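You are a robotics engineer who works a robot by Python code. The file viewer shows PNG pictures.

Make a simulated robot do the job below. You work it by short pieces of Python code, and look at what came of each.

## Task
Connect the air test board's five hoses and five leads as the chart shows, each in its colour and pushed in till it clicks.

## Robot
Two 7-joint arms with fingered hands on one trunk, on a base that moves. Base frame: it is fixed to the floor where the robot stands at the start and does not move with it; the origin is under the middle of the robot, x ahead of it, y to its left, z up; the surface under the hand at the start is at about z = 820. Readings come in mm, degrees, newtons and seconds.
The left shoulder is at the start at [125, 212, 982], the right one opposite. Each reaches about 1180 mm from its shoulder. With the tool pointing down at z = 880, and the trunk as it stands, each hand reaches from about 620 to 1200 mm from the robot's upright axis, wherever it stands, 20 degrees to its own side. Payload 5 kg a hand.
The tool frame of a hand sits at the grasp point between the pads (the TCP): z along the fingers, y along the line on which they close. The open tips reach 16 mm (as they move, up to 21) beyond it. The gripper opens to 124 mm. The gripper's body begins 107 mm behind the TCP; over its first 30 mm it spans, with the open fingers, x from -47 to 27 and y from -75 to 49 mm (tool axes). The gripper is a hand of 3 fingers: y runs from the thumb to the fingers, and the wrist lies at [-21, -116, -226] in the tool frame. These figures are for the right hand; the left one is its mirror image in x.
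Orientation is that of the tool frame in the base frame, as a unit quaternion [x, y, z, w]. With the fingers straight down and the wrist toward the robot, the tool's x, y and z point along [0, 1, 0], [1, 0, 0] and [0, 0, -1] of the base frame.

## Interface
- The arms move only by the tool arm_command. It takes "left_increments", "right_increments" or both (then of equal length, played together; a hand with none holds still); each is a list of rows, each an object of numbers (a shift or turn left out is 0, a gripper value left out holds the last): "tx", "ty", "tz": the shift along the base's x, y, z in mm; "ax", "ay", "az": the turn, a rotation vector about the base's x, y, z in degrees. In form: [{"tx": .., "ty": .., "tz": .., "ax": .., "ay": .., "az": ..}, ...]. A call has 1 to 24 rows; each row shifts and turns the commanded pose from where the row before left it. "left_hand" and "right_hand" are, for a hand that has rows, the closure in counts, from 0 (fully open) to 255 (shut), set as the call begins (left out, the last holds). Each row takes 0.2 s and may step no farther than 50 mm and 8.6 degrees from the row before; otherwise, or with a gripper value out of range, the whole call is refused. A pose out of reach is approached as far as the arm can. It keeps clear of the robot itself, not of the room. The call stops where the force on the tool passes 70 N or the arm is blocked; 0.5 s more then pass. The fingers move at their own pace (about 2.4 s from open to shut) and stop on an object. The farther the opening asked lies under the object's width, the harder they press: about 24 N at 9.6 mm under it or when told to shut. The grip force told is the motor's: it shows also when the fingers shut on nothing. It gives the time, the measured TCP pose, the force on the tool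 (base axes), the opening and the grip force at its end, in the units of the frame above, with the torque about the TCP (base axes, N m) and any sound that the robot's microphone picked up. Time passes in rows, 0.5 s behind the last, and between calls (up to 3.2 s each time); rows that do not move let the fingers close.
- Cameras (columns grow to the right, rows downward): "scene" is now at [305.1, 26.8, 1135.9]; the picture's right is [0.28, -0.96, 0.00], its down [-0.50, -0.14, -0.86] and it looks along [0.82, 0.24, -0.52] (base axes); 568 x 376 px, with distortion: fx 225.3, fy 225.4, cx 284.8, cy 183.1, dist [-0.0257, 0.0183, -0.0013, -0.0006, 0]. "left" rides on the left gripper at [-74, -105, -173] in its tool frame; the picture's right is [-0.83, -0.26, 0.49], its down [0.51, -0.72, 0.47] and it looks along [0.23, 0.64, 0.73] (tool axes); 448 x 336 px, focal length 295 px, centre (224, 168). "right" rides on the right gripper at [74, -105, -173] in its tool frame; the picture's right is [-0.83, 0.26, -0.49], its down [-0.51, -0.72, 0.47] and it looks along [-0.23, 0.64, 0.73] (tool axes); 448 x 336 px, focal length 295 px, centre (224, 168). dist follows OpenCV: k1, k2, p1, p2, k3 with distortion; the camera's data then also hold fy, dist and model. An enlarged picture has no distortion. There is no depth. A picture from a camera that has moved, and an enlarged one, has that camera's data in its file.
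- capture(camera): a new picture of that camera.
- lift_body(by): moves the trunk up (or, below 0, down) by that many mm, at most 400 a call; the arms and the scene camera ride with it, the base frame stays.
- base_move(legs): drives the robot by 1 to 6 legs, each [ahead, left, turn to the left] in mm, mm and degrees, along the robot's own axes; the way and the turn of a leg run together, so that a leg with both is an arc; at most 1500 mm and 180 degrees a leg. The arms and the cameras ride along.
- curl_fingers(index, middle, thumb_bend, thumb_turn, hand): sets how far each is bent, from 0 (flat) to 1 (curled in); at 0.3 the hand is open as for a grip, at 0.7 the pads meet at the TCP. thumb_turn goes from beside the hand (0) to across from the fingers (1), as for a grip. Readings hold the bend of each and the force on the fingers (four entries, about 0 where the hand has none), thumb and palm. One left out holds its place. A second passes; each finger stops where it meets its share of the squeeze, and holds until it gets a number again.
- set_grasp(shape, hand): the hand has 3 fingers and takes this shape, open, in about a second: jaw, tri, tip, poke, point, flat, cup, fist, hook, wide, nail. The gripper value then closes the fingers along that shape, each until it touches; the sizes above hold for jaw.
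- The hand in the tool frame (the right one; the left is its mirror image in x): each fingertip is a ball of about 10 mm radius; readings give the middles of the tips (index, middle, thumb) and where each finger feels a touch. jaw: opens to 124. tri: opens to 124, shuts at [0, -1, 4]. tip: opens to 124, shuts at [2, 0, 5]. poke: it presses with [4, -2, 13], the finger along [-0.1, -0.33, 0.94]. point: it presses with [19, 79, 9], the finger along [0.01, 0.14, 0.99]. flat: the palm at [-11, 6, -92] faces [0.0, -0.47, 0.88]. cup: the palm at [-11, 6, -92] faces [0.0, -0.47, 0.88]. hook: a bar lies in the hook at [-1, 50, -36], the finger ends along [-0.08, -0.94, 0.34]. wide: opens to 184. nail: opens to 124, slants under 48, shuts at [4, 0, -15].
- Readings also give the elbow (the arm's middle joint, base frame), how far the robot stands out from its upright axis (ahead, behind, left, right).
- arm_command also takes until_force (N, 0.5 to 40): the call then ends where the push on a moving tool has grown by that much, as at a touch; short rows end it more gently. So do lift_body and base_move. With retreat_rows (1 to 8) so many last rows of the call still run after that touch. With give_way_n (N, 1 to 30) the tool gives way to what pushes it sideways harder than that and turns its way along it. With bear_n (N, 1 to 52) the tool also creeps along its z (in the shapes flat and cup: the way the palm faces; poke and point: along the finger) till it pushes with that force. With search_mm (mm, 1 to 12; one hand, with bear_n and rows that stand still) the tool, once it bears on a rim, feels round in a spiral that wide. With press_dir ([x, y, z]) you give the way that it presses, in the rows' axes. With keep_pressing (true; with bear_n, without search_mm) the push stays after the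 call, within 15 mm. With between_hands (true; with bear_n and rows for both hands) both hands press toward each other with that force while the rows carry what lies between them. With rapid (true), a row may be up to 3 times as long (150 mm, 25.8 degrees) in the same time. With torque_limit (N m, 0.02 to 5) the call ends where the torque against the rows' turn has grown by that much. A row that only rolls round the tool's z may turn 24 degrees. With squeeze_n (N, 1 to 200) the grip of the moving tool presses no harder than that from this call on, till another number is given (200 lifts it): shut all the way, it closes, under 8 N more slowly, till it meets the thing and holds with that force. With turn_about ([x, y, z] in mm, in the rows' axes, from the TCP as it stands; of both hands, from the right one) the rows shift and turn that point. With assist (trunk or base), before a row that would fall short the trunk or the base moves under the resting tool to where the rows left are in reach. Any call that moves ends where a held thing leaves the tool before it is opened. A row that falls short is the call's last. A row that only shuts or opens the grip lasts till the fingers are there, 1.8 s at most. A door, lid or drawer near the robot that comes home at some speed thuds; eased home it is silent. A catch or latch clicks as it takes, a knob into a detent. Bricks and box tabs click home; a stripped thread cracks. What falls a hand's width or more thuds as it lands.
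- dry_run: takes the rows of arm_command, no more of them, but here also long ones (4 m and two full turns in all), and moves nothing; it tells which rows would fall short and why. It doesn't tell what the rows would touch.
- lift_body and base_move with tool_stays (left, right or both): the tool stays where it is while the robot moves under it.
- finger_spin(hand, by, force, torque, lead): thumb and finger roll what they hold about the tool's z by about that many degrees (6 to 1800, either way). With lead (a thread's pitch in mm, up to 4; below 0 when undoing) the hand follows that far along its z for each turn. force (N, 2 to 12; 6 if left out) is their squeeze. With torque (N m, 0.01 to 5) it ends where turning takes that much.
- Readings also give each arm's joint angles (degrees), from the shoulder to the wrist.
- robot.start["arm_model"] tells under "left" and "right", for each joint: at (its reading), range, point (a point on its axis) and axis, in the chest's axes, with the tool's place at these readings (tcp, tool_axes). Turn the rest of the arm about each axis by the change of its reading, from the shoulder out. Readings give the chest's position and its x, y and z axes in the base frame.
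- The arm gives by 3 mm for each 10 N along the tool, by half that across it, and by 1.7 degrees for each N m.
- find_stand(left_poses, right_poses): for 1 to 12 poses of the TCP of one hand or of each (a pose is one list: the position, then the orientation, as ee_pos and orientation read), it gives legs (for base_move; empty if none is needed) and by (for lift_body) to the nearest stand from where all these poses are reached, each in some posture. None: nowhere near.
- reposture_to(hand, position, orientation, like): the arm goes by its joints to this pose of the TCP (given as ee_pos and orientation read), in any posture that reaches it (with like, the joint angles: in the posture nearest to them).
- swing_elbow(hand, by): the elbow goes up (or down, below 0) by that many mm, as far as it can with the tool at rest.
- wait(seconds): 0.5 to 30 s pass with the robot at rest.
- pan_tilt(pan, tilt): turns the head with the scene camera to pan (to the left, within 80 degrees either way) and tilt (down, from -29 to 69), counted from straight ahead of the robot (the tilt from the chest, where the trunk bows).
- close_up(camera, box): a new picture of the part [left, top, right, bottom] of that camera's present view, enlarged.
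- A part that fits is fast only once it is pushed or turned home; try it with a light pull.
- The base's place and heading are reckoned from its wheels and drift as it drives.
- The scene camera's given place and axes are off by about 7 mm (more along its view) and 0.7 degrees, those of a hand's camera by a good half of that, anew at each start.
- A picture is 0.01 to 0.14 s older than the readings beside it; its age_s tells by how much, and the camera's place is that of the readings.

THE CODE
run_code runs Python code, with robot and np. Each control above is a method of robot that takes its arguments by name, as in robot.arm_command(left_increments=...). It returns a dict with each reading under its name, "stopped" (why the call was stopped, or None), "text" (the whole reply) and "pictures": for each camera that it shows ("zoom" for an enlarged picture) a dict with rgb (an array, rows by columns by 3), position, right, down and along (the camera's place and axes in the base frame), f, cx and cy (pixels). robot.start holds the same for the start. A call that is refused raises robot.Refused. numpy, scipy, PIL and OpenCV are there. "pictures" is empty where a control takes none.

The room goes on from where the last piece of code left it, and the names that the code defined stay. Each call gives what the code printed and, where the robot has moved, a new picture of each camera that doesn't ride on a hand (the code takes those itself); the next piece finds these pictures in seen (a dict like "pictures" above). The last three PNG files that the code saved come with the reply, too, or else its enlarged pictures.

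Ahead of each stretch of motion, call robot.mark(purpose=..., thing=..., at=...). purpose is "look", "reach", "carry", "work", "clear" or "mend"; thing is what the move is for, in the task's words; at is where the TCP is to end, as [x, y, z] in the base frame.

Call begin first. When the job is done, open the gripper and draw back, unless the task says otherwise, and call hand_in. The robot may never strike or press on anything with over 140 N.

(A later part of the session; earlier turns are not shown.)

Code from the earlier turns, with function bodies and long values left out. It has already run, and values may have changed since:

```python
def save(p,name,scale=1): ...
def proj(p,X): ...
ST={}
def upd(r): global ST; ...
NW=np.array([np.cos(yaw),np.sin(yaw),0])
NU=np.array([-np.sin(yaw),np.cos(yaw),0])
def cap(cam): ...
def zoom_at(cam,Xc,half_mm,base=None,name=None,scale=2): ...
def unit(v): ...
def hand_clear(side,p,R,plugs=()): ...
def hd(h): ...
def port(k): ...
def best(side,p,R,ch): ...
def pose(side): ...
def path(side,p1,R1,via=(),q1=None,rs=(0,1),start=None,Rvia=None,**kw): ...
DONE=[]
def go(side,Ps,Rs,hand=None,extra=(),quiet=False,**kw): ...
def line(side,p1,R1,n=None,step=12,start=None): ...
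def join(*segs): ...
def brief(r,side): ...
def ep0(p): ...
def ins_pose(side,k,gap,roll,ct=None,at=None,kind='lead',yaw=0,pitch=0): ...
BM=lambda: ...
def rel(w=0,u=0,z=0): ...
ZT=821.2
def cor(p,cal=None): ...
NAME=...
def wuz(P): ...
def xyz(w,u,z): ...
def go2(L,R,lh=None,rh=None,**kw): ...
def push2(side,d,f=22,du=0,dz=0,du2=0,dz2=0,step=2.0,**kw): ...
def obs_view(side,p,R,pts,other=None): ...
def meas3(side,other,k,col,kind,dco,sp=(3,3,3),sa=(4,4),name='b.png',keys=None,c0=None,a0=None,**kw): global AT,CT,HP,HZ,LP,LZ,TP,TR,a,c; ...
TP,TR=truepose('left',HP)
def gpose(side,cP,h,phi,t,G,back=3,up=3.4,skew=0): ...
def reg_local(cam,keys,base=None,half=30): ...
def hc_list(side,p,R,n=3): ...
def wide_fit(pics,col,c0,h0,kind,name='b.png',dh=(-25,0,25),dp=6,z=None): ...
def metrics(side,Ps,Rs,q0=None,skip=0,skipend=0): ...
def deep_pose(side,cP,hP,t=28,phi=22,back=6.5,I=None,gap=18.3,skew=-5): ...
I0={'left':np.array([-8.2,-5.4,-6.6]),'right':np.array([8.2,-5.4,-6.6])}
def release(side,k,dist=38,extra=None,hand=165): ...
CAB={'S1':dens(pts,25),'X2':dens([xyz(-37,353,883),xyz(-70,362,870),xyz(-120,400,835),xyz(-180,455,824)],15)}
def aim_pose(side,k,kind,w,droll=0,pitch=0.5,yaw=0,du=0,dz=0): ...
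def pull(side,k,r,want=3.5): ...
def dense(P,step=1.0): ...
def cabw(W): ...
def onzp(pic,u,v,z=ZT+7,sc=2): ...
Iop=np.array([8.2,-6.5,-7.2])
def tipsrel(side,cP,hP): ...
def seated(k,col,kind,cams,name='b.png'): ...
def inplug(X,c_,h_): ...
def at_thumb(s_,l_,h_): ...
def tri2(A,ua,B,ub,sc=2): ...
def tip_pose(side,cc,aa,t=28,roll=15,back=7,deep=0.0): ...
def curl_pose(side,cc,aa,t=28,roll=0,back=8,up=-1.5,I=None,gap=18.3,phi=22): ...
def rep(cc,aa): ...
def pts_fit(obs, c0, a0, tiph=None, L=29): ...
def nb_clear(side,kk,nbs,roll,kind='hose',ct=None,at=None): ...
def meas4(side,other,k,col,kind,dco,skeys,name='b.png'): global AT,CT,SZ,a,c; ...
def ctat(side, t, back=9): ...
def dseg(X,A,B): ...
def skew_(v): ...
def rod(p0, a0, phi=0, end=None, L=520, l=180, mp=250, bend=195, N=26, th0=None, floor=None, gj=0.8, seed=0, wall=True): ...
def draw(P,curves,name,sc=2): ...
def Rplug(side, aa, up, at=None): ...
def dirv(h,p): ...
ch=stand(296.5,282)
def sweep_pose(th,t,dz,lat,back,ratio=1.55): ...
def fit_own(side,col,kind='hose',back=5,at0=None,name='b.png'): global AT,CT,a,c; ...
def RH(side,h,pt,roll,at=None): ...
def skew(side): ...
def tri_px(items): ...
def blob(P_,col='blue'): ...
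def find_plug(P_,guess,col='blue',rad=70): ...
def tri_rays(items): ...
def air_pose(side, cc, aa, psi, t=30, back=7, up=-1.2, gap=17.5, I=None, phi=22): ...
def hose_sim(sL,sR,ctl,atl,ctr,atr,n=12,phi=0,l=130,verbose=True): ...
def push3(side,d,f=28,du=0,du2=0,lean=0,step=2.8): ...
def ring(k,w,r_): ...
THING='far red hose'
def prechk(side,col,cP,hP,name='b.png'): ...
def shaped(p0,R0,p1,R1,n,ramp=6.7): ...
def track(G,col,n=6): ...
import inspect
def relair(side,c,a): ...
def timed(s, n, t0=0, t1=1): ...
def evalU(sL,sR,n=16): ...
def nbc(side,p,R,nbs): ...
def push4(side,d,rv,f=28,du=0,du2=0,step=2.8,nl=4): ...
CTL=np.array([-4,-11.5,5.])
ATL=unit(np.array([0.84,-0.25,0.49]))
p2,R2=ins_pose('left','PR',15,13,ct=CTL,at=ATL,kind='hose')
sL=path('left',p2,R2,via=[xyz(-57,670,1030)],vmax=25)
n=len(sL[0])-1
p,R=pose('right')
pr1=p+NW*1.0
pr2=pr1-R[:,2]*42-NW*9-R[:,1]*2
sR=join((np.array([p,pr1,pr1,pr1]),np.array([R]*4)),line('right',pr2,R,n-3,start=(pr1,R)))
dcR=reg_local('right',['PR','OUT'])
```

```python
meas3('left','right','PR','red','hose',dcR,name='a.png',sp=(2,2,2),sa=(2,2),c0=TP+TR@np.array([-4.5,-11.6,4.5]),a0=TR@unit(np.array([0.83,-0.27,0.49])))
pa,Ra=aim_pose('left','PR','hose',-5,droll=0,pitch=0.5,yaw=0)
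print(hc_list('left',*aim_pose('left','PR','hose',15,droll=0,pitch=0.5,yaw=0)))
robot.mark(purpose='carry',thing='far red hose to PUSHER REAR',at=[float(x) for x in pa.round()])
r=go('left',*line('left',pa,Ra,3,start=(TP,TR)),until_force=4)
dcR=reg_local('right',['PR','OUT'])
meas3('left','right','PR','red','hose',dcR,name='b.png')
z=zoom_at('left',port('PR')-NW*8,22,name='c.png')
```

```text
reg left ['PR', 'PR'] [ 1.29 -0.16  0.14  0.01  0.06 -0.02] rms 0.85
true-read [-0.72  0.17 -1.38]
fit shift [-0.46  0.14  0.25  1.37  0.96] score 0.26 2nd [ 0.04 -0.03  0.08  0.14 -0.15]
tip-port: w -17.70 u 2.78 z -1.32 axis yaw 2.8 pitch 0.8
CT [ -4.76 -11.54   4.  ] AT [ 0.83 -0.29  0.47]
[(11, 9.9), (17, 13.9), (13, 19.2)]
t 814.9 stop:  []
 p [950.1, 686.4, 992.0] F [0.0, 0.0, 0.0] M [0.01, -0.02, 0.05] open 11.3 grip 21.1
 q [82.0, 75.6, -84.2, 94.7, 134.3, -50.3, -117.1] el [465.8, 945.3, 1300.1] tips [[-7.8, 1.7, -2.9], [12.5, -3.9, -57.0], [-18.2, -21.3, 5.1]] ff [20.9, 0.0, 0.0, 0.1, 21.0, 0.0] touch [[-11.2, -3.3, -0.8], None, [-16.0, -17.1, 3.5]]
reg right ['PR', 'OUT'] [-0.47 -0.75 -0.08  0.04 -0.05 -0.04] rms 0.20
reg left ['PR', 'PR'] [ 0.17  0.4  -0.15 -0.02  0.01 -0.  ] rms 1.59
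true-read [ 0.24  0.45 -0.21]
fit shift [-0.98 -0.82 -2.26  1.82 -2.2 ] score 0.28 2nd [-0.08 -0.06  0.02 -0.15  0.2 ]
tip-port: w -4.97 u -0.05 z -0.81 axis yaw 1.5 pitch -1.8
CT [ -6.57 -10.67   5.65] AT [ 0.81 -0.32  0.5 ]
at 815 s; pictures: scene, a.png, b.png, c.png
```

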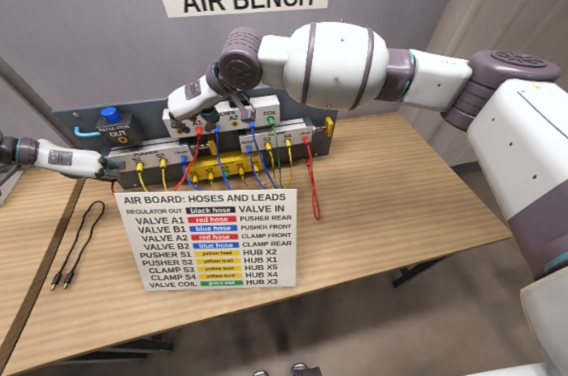

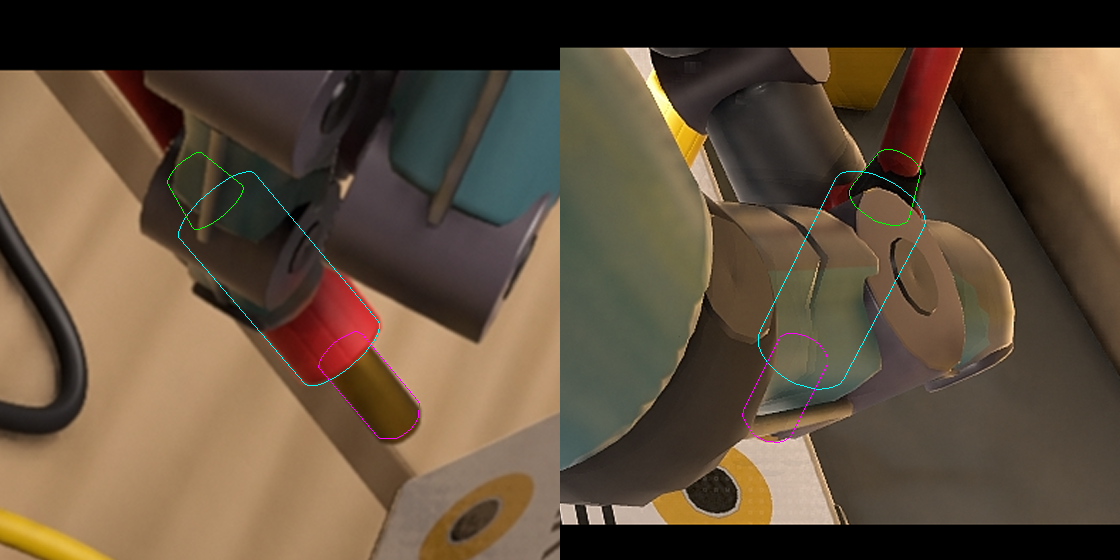

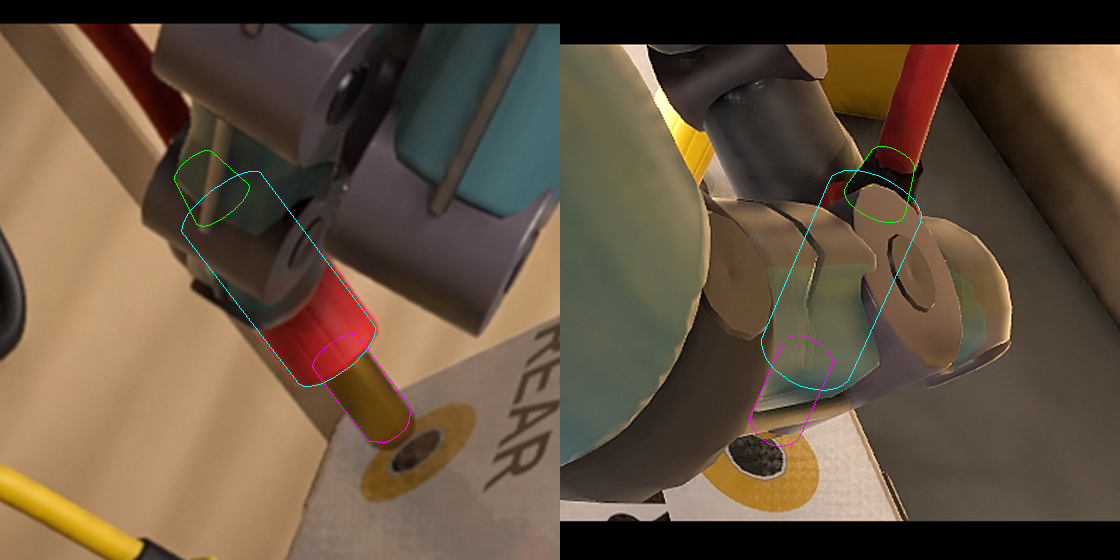

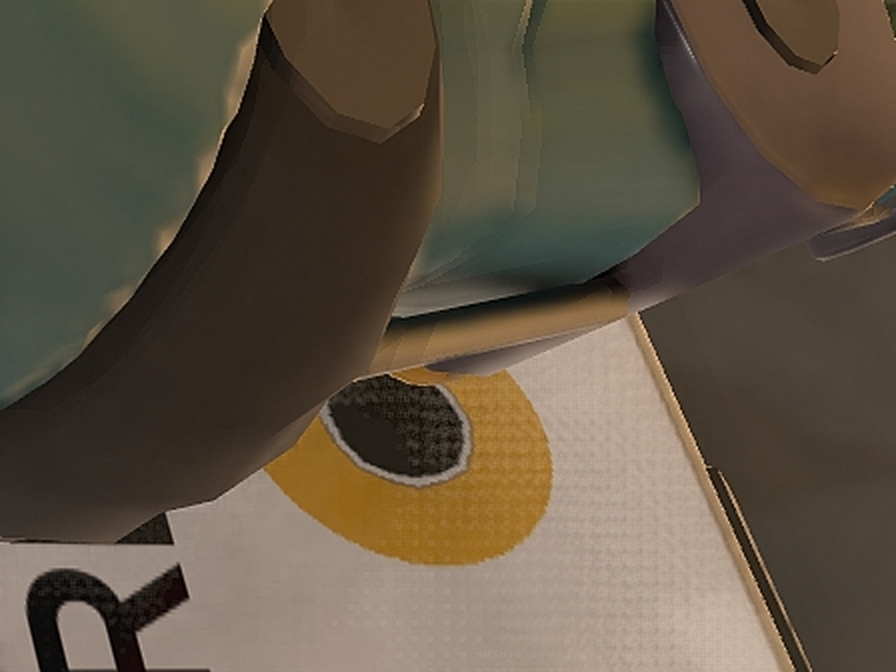

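```python
ZL=z; ZR=zoom_at('right',port('PR')-NW*6,16,name='a.png')
print(ZL['rgb'].shape,ZR['rgb'].shape,ZL['f'],ZR['f'])
from PIL import Image
im=Image.fromarray(ZL['rgb']).crop((150,160,260,260)).resize((990,900),Image.BICUBIC); im.save('b.png')
def circ(Pz,cen,r,n=72):
    t=np.linspace(0,2*np.pi,n); return proj(cor(Pz),cen+np.outer(np.cos(t),NU)*r+np.outer(np.sin(t),[0,0,1.])*r)
ZR['dc']=dcR
for Pz in (ZL,ZR):
    q=circ(Pz,port('PR'),4); print(q.mean(0),q[q[:,1].argmax()],q[:,0].min(),q[:,0].max(),q[:,1].min())
```

```text
(336, 448, 3) (336, 448, 3) 1768.0 1760.2
[199.66 218.16] [209.01 244.07] 168.94832015051836 230.01233764815368 191.90399141727846
[238.07 188.28] [229.56 197.91] 226.7216342804341 249.3652402459619 178.8974914603765
at 815 s; pictures: a.png, b.png
```

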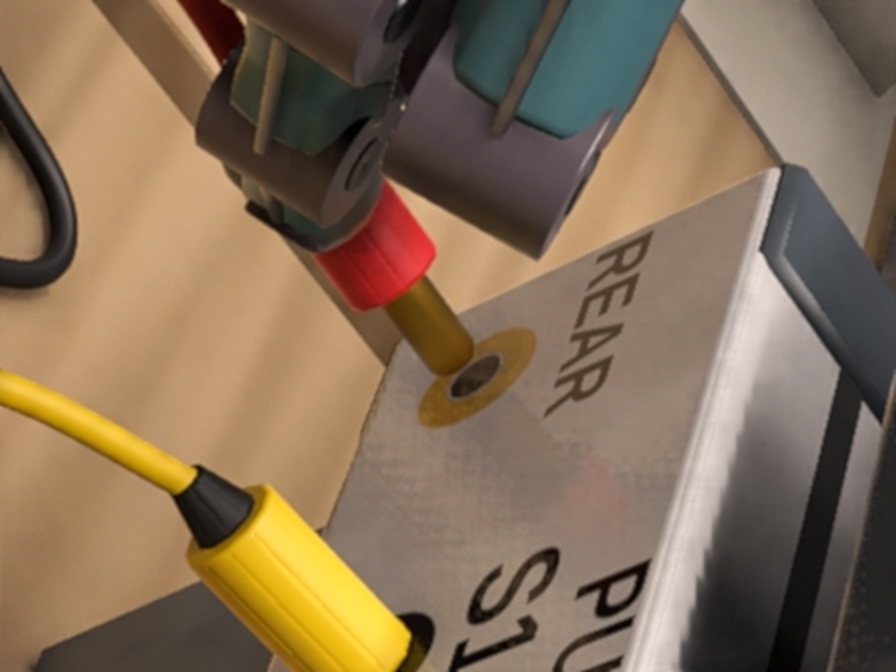

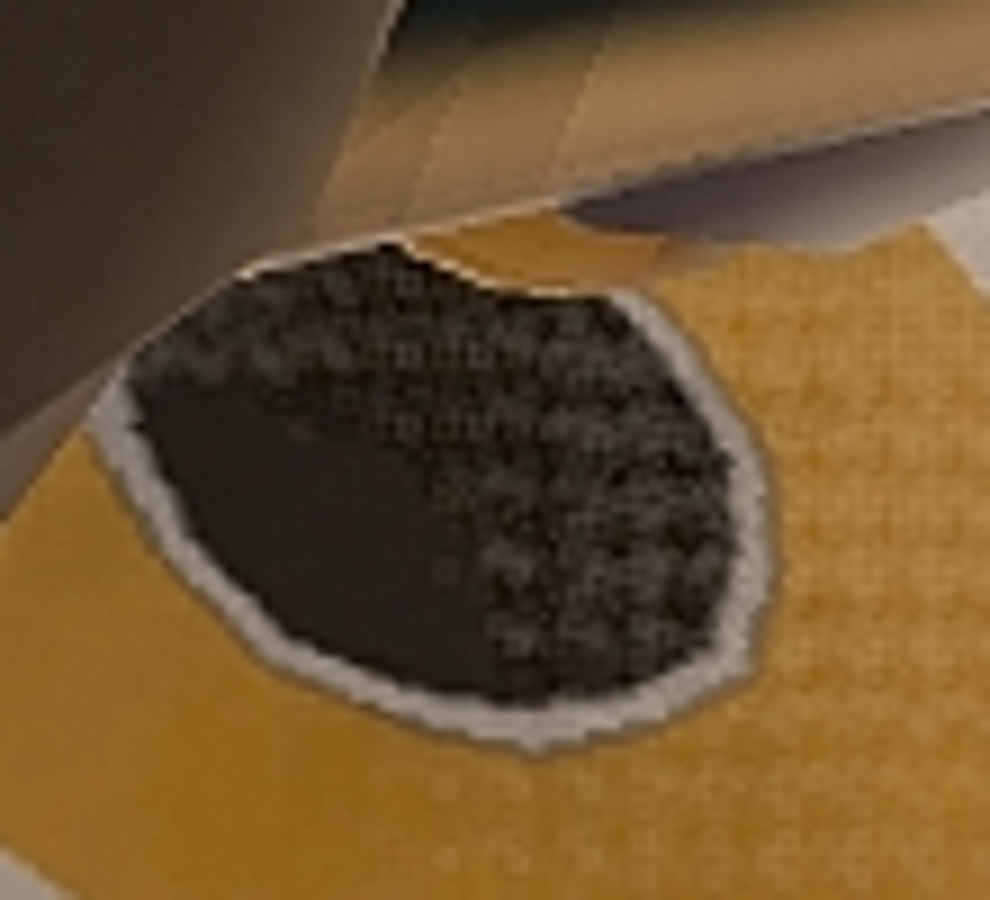

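```python
def J(Pz,X):
    q=cor(Pz); b=proj(q,X)[0]; return np.array([proj(q,X+v)[0]-b for v in (NW,NU,np.array([0,0,1.]))]).T
JL=J(ZL,port('PR')); JR=J(ZR,port('PR')); print(JL,JR)
# right view: centre of the pin's end section vs hole centre; left view: lowest points
for dR_ in ([-10.5,-9.5],[-9.5,-8.3],[-11.5,-11]):
    A=np.vstack([JL/2.5,JR/0.7]); b=np.r_[np.array([2.8,-45.3])/2.5,np.array(dR_)/0.7]
    x=np.linalg.lstsq(A,b,rcond=None)[0]; print(x,A@x-b)
```

```text
[[-2.97  2.33 -7.29]
 [ 5.89  6.54 -0.21]] [[ 1.98  0.74  2.73]
 [ 2.53 -2.03 -1.23]]
[-5.25 -2.34  0.74] [ 0.77 -0.44  0.6   0.07]
[-4.91 -2.51  0.78] [ 0.11 -0.06  0.09  0.01]
[-5.65 -2.13  0.75] [ 1.44 -0.82  1.12  0.13]
at 815 s; pictures: none, as the robot has not moved
```

```python
robot.mark(purpose='work',thing=THING+' into '+NAME['PR'],at=[float(x) for x in (pose('left')[0]+NW*12).round()])
p_before=pose('left')[0]
r=upd(robot.arm_command(left_increments=[rel(1.2,1.7,-0.3)]+[rel(1.8,0,0)]*7,until_force=5)); brief(r,'left'); print(np.array(r['left_force'])@BM(),(pose('left')[0]-p_before)@BM())
dcR=reg_local('right',['OUT'])
ZR=zoom_at('right',port('PR')-NW*10,20,name='a.png'); ZL=zoom_at('left',port('PR')-NW*12,30,name='c.png')
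```

```text
t 817.2 stop: stopped in row 8 (left hand): the force on the tool changed by as much as was asked; the commanded pose now lies on the row's line, as far along as the tool got []
 p [961.2, 688.8, 991.5] F [0.5, -1.0, 0.3] M [0.0, -0.02, -0.04] open 11.3 grip 21.4
 q [81.8, 74.4, -83.5, 92.8, 134.3, -51.1, -117.4] el [474.7, 943.0, 1293.7] tips [[-7.8, 3.2, -2.8], [12.5, -3.9, -57.0], [-18.2, -21.3, 5.1]] ff [21.6, 0.0, 0.0, 0.1, 21.0, 0.0] touch [[-10.4, -2.5, -1.6], None, [-16.0, -16.3, 3.1]]
[ 0.41 -1.04  0.3 ] [11.27  1.38 -0.5 ]
reg right ['OUT'] [-0.49 -0.53 -0.04  0.06 -0.05 -0.01] rms 0.07
at 817 s; pictures: scene, a.png, c.png
```

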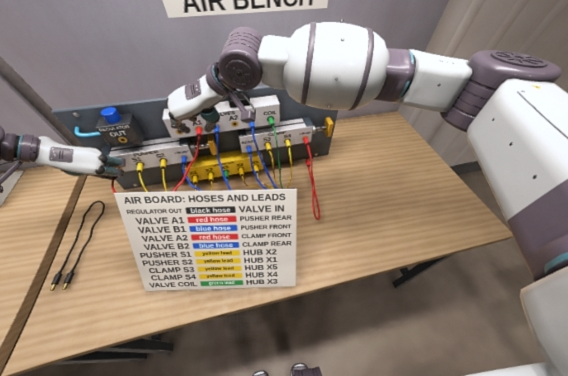

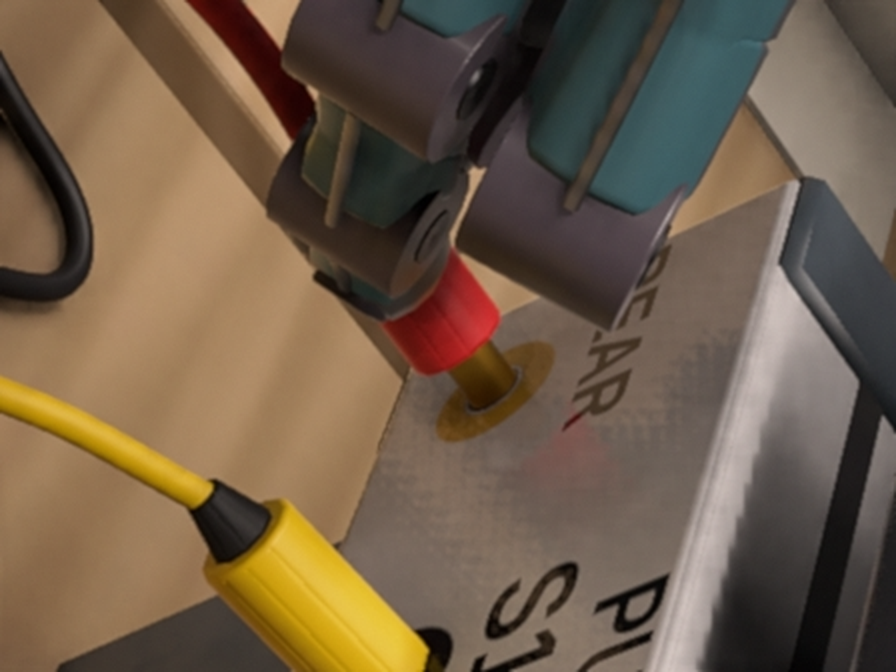

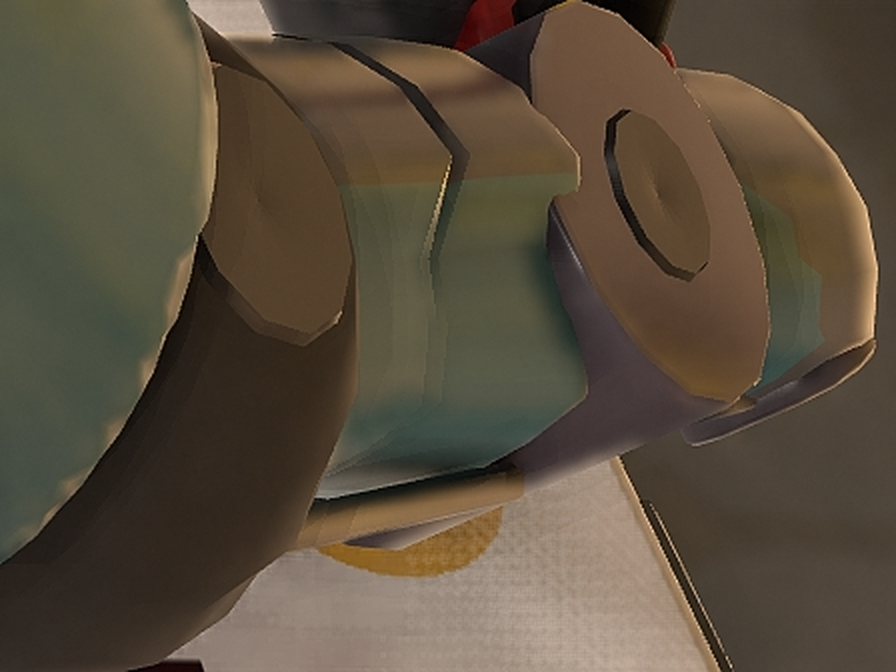

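```python
r=push2('left',21,f=27,du=0.4,du2=1,step=2.8)
dcR=reg_local('right',['OUT'])
ZR=zoom_at('right',port('PR')-NW*10,20,name='a.png'); ZL=zoom_at('left',port('PR')-NW*25,40,name='c.png')
```

```text
stop None ['heard: snap'] F(wuz) [-18.2   -2.46   0.2 ] M [-0.05, 0.1, 0.14] open 11.2 grip 21.6 p [974.9, 691.7, 992.1] tips [-9.4, 4.9, -2.2] [-21.4, -18.0, 3.9] ff [22.6, 0.0, 0.0, 0.0, 20.5, 0.0]
reg right ['OUT'] [-0.68 -0.76 -0.05  0.08 -0.07 -0.01] rms 0.09
at 819 s; pictures: scene, a.png, c.png
```

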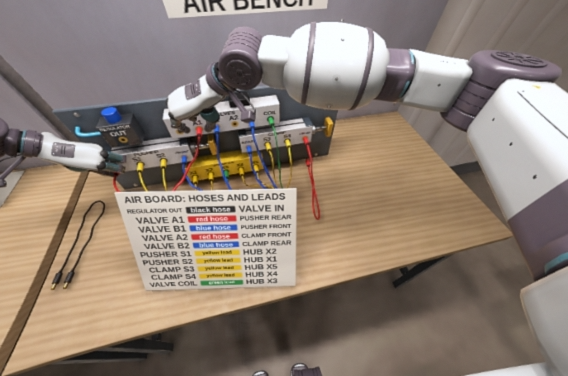

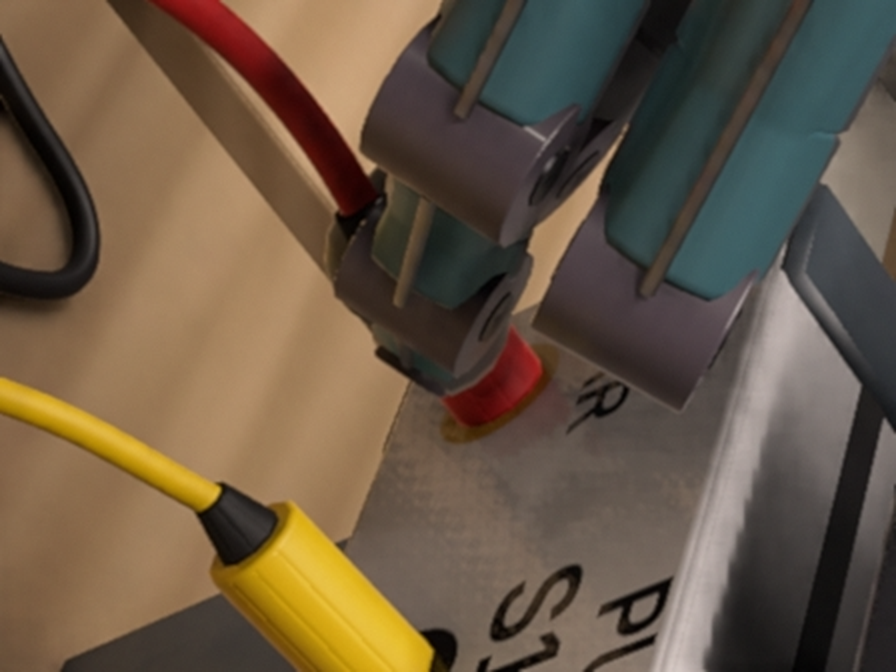

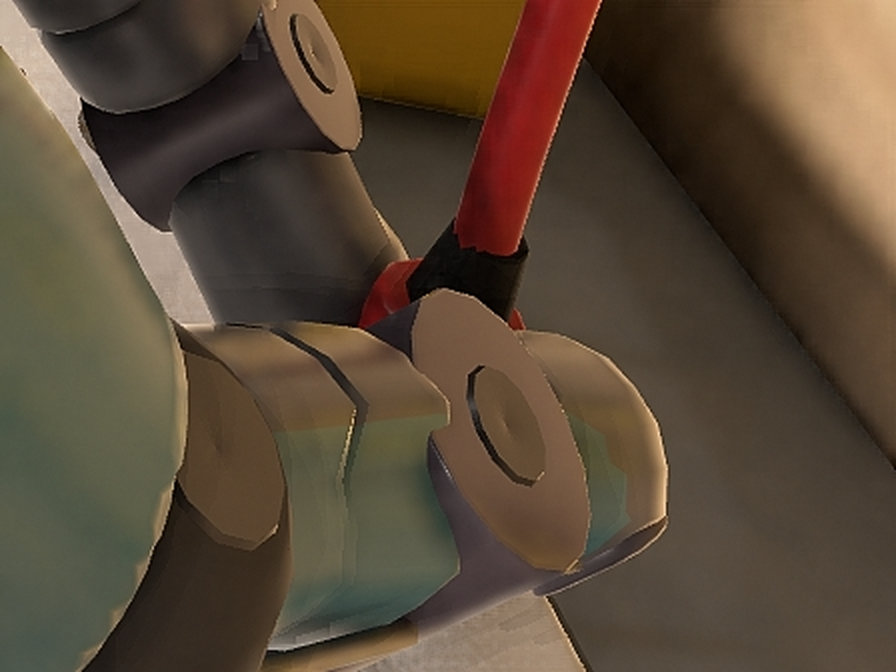

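```python
seated('PR','red','hose',[('right',dcR)],name='a.png')
r=pull('left','PR',r,want=3.5)
dcR=reg_local('right',['OUT'])
seated('PR','red','hose',[('right',dcR)],name='b.png')
```

```text
fit shift [0.79 0.22 0.17 0.3  0.54] score 0.19 2nd [-0.08 -0.12  0.06  0.16 -0.08]
PR tip-port: w 15.28 u 0.37 z 0.45 axis yaw 0.3 pitch 0.5
stop None [] F(wuz) [ 3.87 -2.66  0.7 ] M [-0.02, -0.03, -0.02] open 10.9 grip 23.3 p [973.1, 690.9, 992.0] tips [-8.3, 3.6, -2.1] [-19.9, -17.9, 3.5] ff [24.2, 0.0, 0.0, 0.0, 22.1, 0.1]
reg right ['OUT'] [-0.19 -0.55 -0.06  0.06 -0.02 -0.01] rms 0.06
fit shift [ 0.53 -0.04  0.06  0.39  2.63] score 0.19 2nd [ 0.03  0.02 -0.02 -0.51  0.45]
PR tip-port: w 15.00 u 0.16 z 1.39 axis yaw 0.4 pitch 2.6
at 821 s; pictures: scene, a.png, b.png
```

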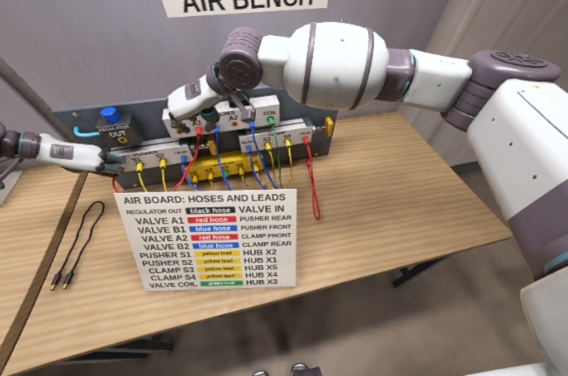

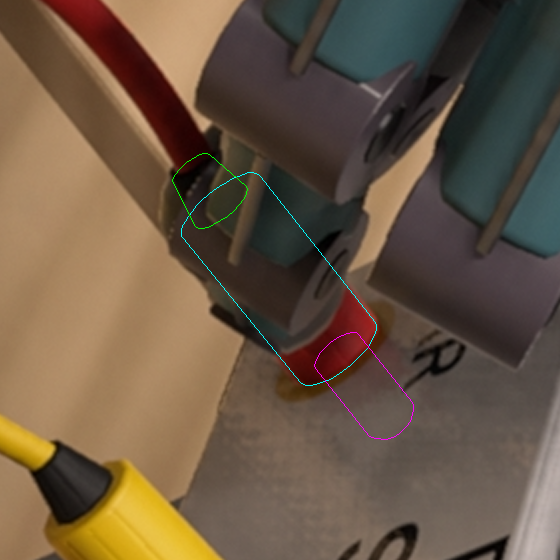

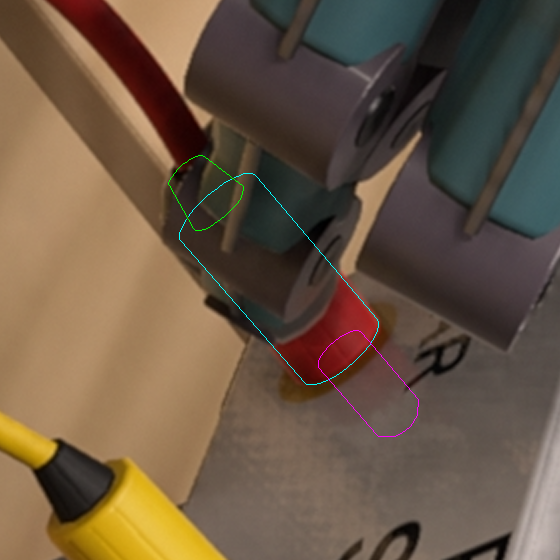

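```python
DONE.append('PR')
p,R=pose('left'); p2=p+NW*1.5-R[:,2]*36-NW*8-R[:,1]*4; print(hc_list('left',p2,R),hand_clear('left',p2,R,DONE))
r=release('left','PR',dist=36,hand=170)
S=cap('scene')
z=zoom_at('scene',np.array([800,860,ZT]),170,name='a.png'); z2=zoom_at('scene',np.array([930,60,ZT+40]),190,name='b.png')
```

```text
[(11, 34.0), (17, 37.1), (13, 38.1)] {'table': (213, 11), 'board': (34, 11), 'chart': (105, 8), 'plugs': (55, 12), 'cable': (78, 12)}
t 822.0 stop:  []
 p [946.8, 701.5, 1020.5] F [0.3, 0.7, -0.7] M [0.01, -0.04, 0.01] open 41.6 grip 0.0
 q [81.9, 77.3, -80.9, 95.0, 133.7, -53.5, -115.5] el [452.6, 946.6, 1304.2] tips [[-2.2, 33.3, 5.1], [12.5, -3.9, -57.0], [-1.4, -33.1, 3.5]] ff [0.1, 0.0, 0.0, 0.0, 0.1, 0.0] touch None
at 822 s; pictures: scene, a.png, b.png
```

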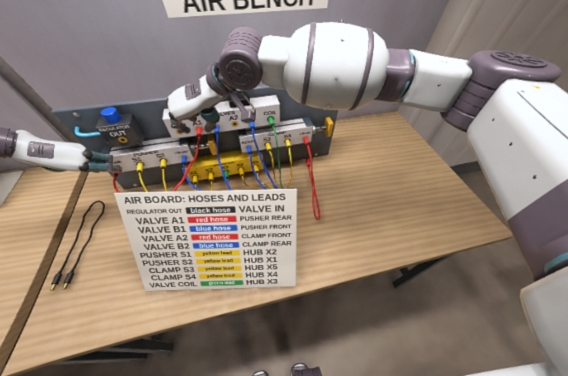

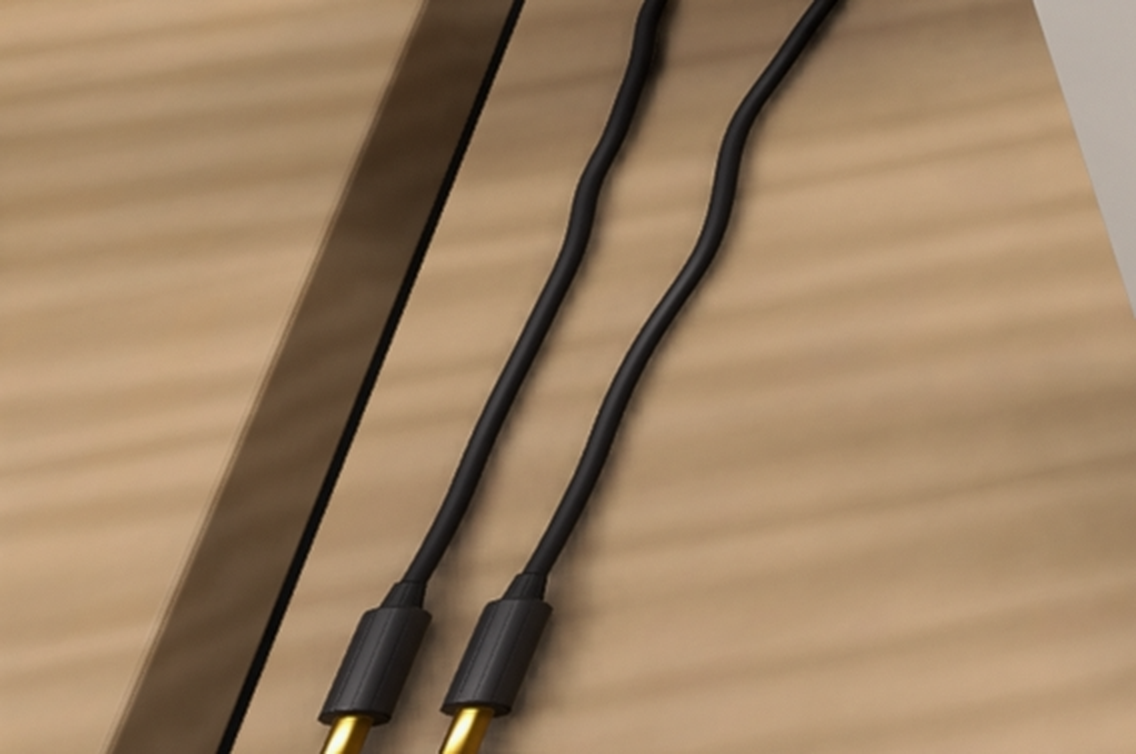

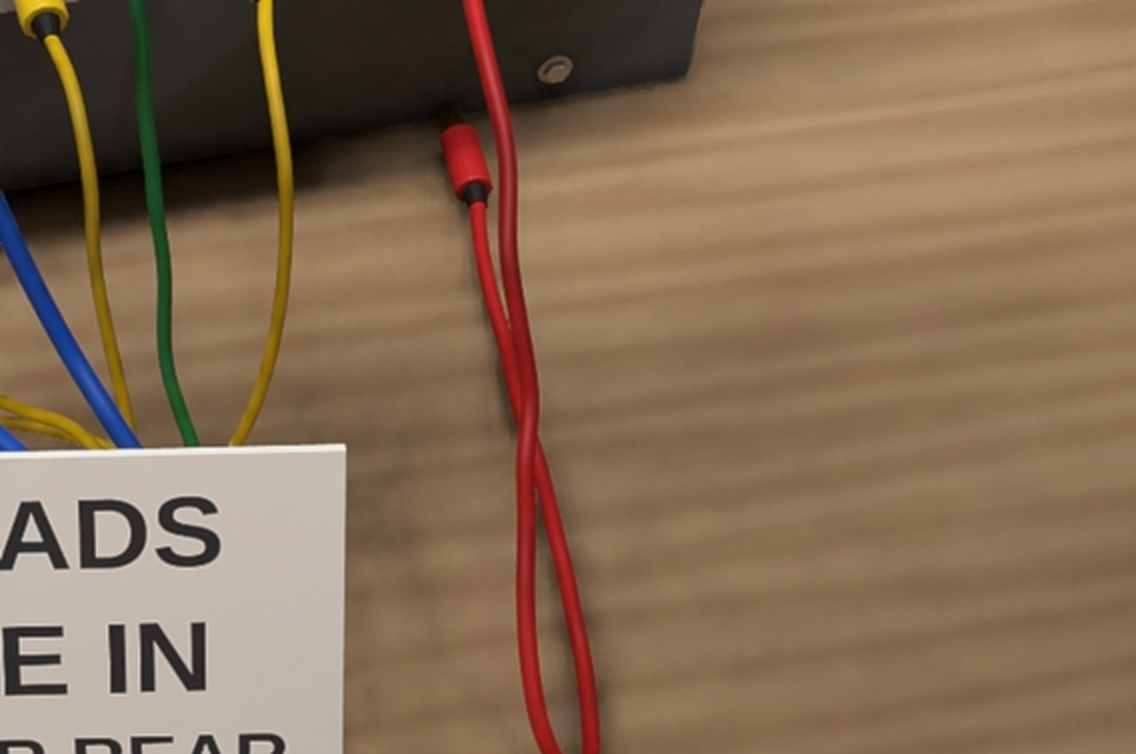

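```python
print({k_:(len(v),wuz(v[0]).round(),wuz(v[-1]).round()) for k_,v in CAB.items()})
zs=zoom_at('scene',np.array([930,70,ZT+60]),260,name='a.png')
zl=zoom_at('left',np.array([930,70,ZT+70]),220,name='b.png')
```

```text
{'S1': (25, array([-36., 548., 981.]), array([-190.,  517.,  838.])), 'X2': (15, array([-37., 353., 883.]), array([-180.,  455.,  824.])), 'X1': (12, array([-37., 408., 883.]), array([-140.,  525.,  875.])), 'S4': (25, array([-36.,  68., 980.]), array([-139.,   99.,  838.])), 'S2': (26, array([-36., 477., 979.]), array([-159.,  519.,  852.])), 'X5': (28, array([-36., 188., 880.]), array([-220.,  100.,  830.])), 'X4': (25, array([-36., 243., 880.]), array([-149.,  111.,  835.])), 'S3': (37, array([-36., 138., 980.]), array([-276.,   62.,  847.])), 'CF': (65, array([-40.,   3., 980.]), array([  2., -26., 828.])), 'B2': (66, array([ -36.,  183., 1083.]), array([-32., 204., 979.])), 'COIL': (41, array([ -40.,  123., 1080.]), array([-198.,  195.,  840.])), 'X3': (28, array([-40., 298., 880.]), array([-200.,  201.,  835.])), 'B1': (69, array([ -36.,  288., 1083.]), array([-40., 411., 977.]))}
at 822 s; pictures: a.png, b.png
```

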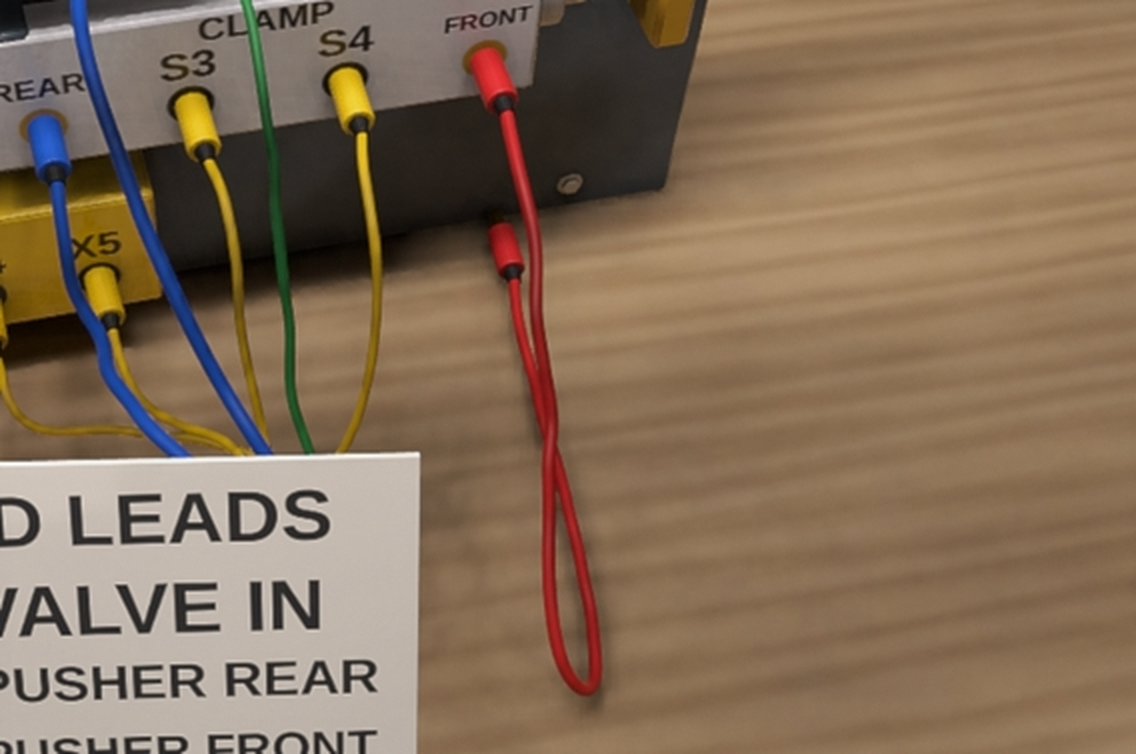

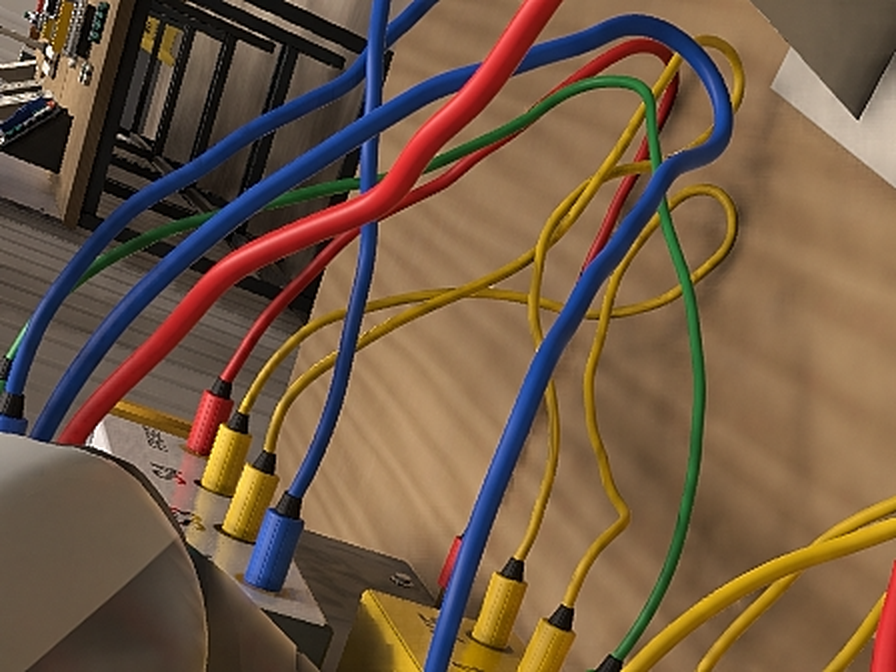

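```python
draw(zs,[CAB['CF'],CAB['S4'],CAB['S3'],CAB['COIL'],CAB['B2']],'a.png'); draw(zl,[CAB['CF'],CAB['S4'],CAB['S3'],CAB['COIL'],CAB['B2']],'b.png')
print(CAB['CF'][::4].round())
for uv in [(507,247),(513,285),(522,345),(540,400),(558,470),(580,540),(595,620),(596,675)]:
    print(uv,onzp(zs,*uv,z=ZT+3.5).round())
```

```text
[[ 999.   90.  980.]
 [ 969.   87.  971.]
 [ 942.   87.  954.]
 [ 917.   88.  933.]
 [ 895.   89.  911.]
 [ 870.   92.  891.]
 [ 842.   97.  876.]
 [ 816.   97.  859.]
 [ 799.   87.  837.]
 [ 820.   75.  825.]
 [ 851.   72.  825.]
 [ 883.   69.  824.]
 [ 915.   68.  824.]
 [ 947.   67.  825.]
 [ 979.   66.  826.]
 [1011.   66.  827.]
 [1043.   65.  828.]]
(507, 247) [1068.   62.  825.]
(513, 285) [1040.   64.  825.]
(522, 345) [999.  69. 825.]
(540, 400) [963.  68. 825.]
(558, 470) [919.  69. 825.]
(580, 540) [878.  68. 825.]
(595, 620) [835.  72. 825.]
(596, 675) [807.  78. 825.]
at 822 s; pictures: a.png, b.png
```

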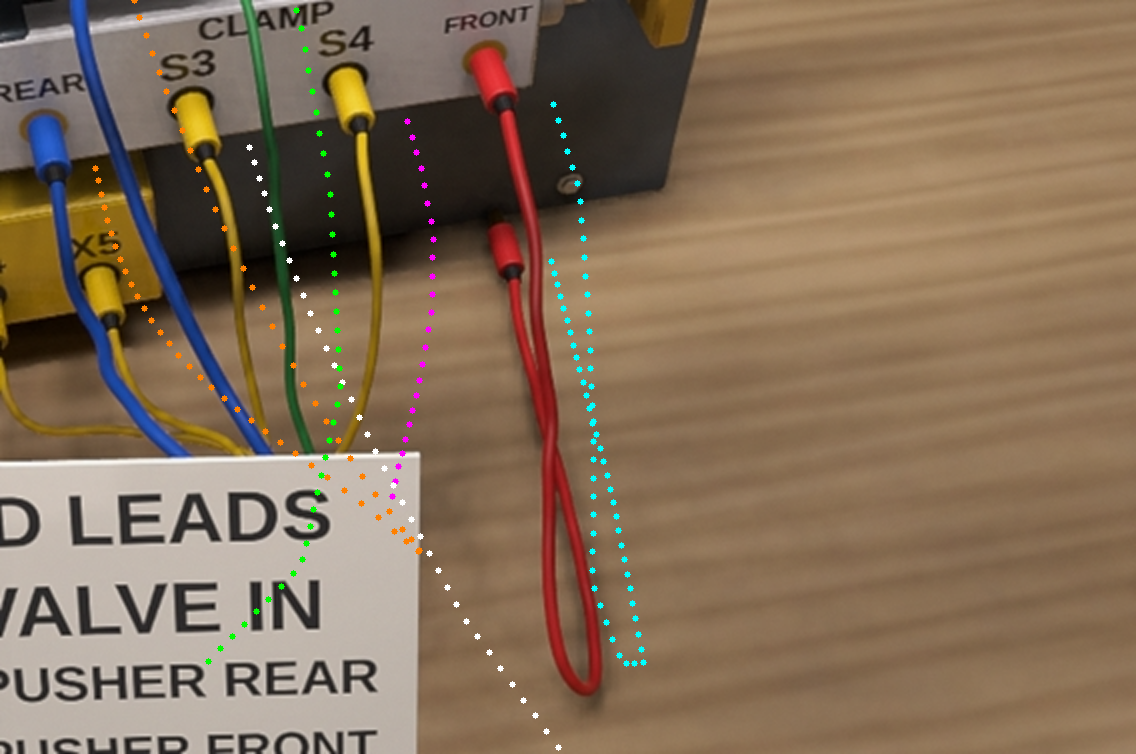

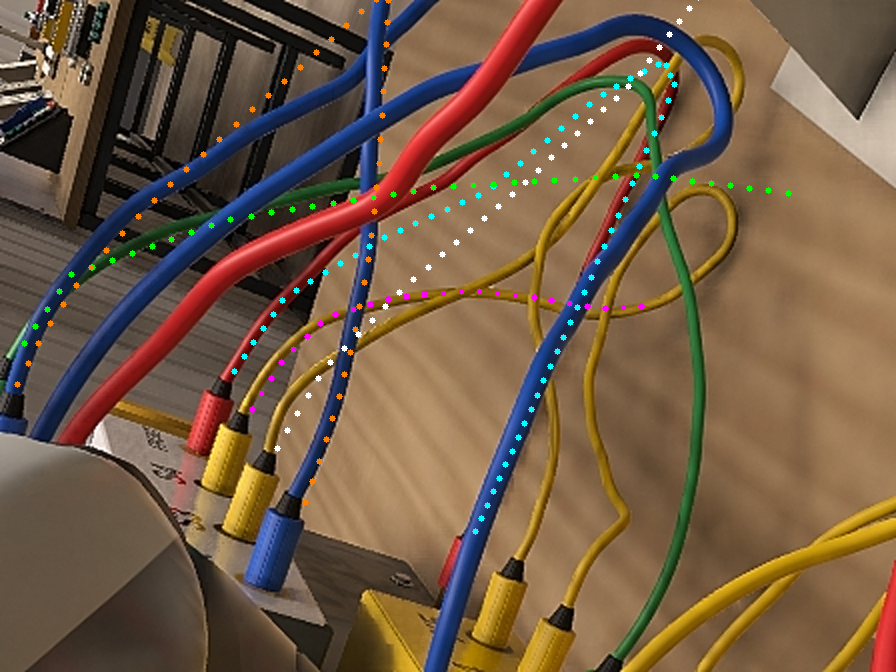

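```python
zp=zoom_at('scene',np.array([1060,64,ZT+7]),40); zp['dc']=reg_local('scene',['OUT','A2'])
cP,hP=wide_fit([zp],'red',np.array([1062,64,ZT+7]),-3,'hose',dh=(0,),dp=3)
print(wuz(cP))
CAB['CF']=dense([[999,90,980],[969,87,973],[942,87,960],[917,88,942],[895,89,922],[870,92,903],[842,97,884],[812,97,862],[795,87,837],[820,75,825],[851,72,825],[883,69,824]],8)
CAB['A1']=cabw([(-36,338,1080),(-75,345,1068),(-120,380,1020),(-160,440,950),(-190,500,880),(-160,560,910),(-100,600,960),(-36,613,980)])
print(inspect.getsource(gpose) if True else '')
for t in (28,33,38,43):
    pg,Rg,ct_,at_=deep_pose('right',cP,hP,I=Iop if not isinstance(Iop,dict) else Iop['right'],back=7,t=t)
    print(t,hand_clear('right',pg,Rg,DONE),best('right',pg,Rg,ch))
print(Iop,I0)
```

```text
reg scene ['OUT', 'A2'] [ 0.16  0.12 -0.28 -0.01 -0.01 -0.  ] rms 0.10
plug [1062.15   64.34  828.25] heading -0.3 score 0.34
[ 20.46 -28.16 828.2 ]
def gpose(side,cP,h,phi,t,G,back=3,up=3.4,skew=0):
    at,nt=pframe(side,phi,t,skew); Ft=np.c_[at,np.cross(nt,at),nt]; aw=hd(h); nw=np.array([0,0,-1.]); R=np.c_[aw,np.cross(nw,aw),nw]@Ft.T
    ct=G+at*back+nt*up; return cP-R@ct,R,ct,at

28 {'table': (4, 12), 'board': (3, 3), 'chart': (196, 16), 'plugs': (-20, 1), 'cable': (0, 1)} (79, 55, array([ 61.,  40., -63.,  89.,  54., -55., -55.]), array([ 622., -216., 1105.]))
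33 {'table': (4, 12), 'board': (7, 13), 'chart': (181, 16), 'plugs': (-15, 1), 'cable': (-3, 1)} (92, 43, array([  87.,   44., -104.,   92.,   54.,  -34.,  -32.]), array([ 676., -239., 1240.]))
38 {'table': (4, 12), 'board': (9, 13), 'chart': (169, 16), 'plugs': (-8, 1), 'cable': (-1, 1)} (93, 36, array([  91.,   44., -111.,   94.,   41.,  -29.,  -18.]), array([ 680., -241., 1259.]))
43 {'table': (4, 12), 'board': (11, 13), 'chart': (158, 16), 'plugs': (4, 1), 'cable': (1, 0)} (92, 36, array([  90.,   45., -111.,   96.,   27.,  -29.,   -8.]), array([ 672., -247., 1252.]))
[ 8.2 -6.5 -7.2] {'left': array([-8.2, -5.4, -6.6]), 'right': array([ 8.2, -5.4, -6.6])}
at 822 s; pictures: b.png
```

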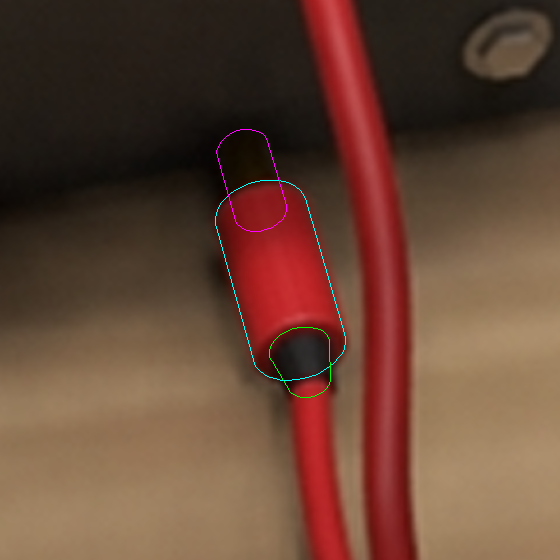

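```python
AP=np.array([805,76,ZT+7.])
for th in (-12,-18,-24,-30,-36,-42,-50):
    cq=AP+hd(th)*256
    for dh in (0,10):
        pg,Rg,ct_,at_=deep_pose('right',cq,th+dh,I=Iop,back=7,t=32); hc=hand_clear('right',pg,Rg,DONE); hc2=hand_clear('right',pg+[0,0,30],Rg,DONE); b=best('right',pg,Rg,ch)
        print(th,dh,cq[:2].round(),{k_:hc[k_] for k_ in ('board','plugs','cable','chart')},hc2['board'],hc2['cable'],b and (b[0],b[1],b[2]))
print(ST['right_joint angles'])
```

```text
-12 0 [1055.   23.] {'board': (3, 13), 'plugs': (6, 1), 'cable': (20, 2), 'chart': (190, 16)} (1, 3) (16, 4) (100, 52, array([ 77.,  47., -89.,  92.,  47., -44., -26.]))
-12 10 [1055.   23.] {'board': (15, 13), 'plugs': (16, 1), 'cable': (30, 1), 'chart': (201, 16)} (5, 5) (15, 3) (106, 52, array([ 58.,  44., -60.,  92.,  51., -52., -54.]))
-18 0 [1048.   -3.] {'board': (5, 13), 'plugs': (24, 0), 'cable': (36, 2), 'chart': (195, 16)} (3, 5) (27, 4) (108, 51, array([ 67.,  47., -74.,  93.,  43., -51., -27.]))
-18 10 [1048.   -3.] {'board': (17, 13), 'plugs': (32, 3), 'cable': (47, 2), 'chart': (206, 16)} (5, 5) (33, 4) (115, 51, array([ 52.,  44., -52.,  93.,  46., -55., -51.]))
-24 0 [1039.  -28.] {'board': (10, 13), 'plugs': (41, 0), 'cable': (52, 2), 'chart': (199, 16)} (10, 13) (42, 4) (117, 50, array([ 56.,  46., -59.,  94.,  37., -57., -28.]))
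-24 10 [1039.  -28.] {'board': (21, 13), 'plugs': (48, 3), 'cable': (63, 3), 'chart': (209, 16)} (15, 5) (49, 4) (126, 50, array([ 47.,  43., -45.,  94.,  41., -59., -48.]))
-30 0 [1027.  -52.] {'board': (18, 13), 'plugs': (59, 0), 'cable': (68, 2), 'chart': (203, 16)} (12, 5) (59, 4) (127, 49, array([ 55.,  47., -58.,  95.,  35., -59., -22.]))
-30 10 [1027.  -52.] {'board': (29, 13), 'plugs': (66, 3), 'cable': (76, 4), 'chart': (212, 16)} (20, 5) (65, 4) (139, 49, array([ 45.,  44., -43.,  95.,  38., -60., -42.]))
-36 0 [1012.  -74.] {'board': (26, 7), 'plugs': (77, 0), 'cable': (84, 2), 'chart': (206, 16)} (17, 5) (75, 4) (139, 48, array([ 49.,  46., -50.,  96.,  31., -63., -20.]))
-36 10 [1012.  -74.] {'board': (39, 13), 'plugs': (85, 3), 'cable': (90, 4), 'chart': (215, 16)} (27, 5) (81, 4) (149, 47, array([ 80.,  55., -95.,  97.,  41., -44.,  -9.]))
-42 0 [995. -95.] {'board': (37, 7), 'plugs': (94, 0), 'cable': (98, 14), 'chart': (208, 16)} (29, 5) (92, 4) (149, 47, array([ 80.,  55., -95.,  97.,  36., -53.,   8.]))
-42 10 [995. -95.] {'board': (51, 7), 'plugs': (103, 3), 'cable': (103, 4), 'chart': (216, 16)} (38, 5) (97, 4) (164, 46, array([ 79.,  57., -94.,  98.,  38., -47.,  -3.]))
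-50 0 [ 970. -120.] {'board': (56, 7), 'plugs': (117, 0), 'cable': (108, 14), 'chart': (210, 16)} (56, 7) (113, 4) (168, 45, array([ 79.,  57., -95.,  99.,  34., -58.,  15.]))
-50 10 [ 970. -120.] {'board': (68, 7), 'plugs': (126, 4), 'cable': (120, 4), 'chart': (217, 16)} (59, 7) (116, 4) (183, 43, array([  85.,   59., -103.,  101.,   35.,  -49.,   10.]))
[95.9, 31.4, -85.0, 107.4, 75.5, -42.8, -23.2]
at 822 s; pictures: none, as the robot has not moved
```

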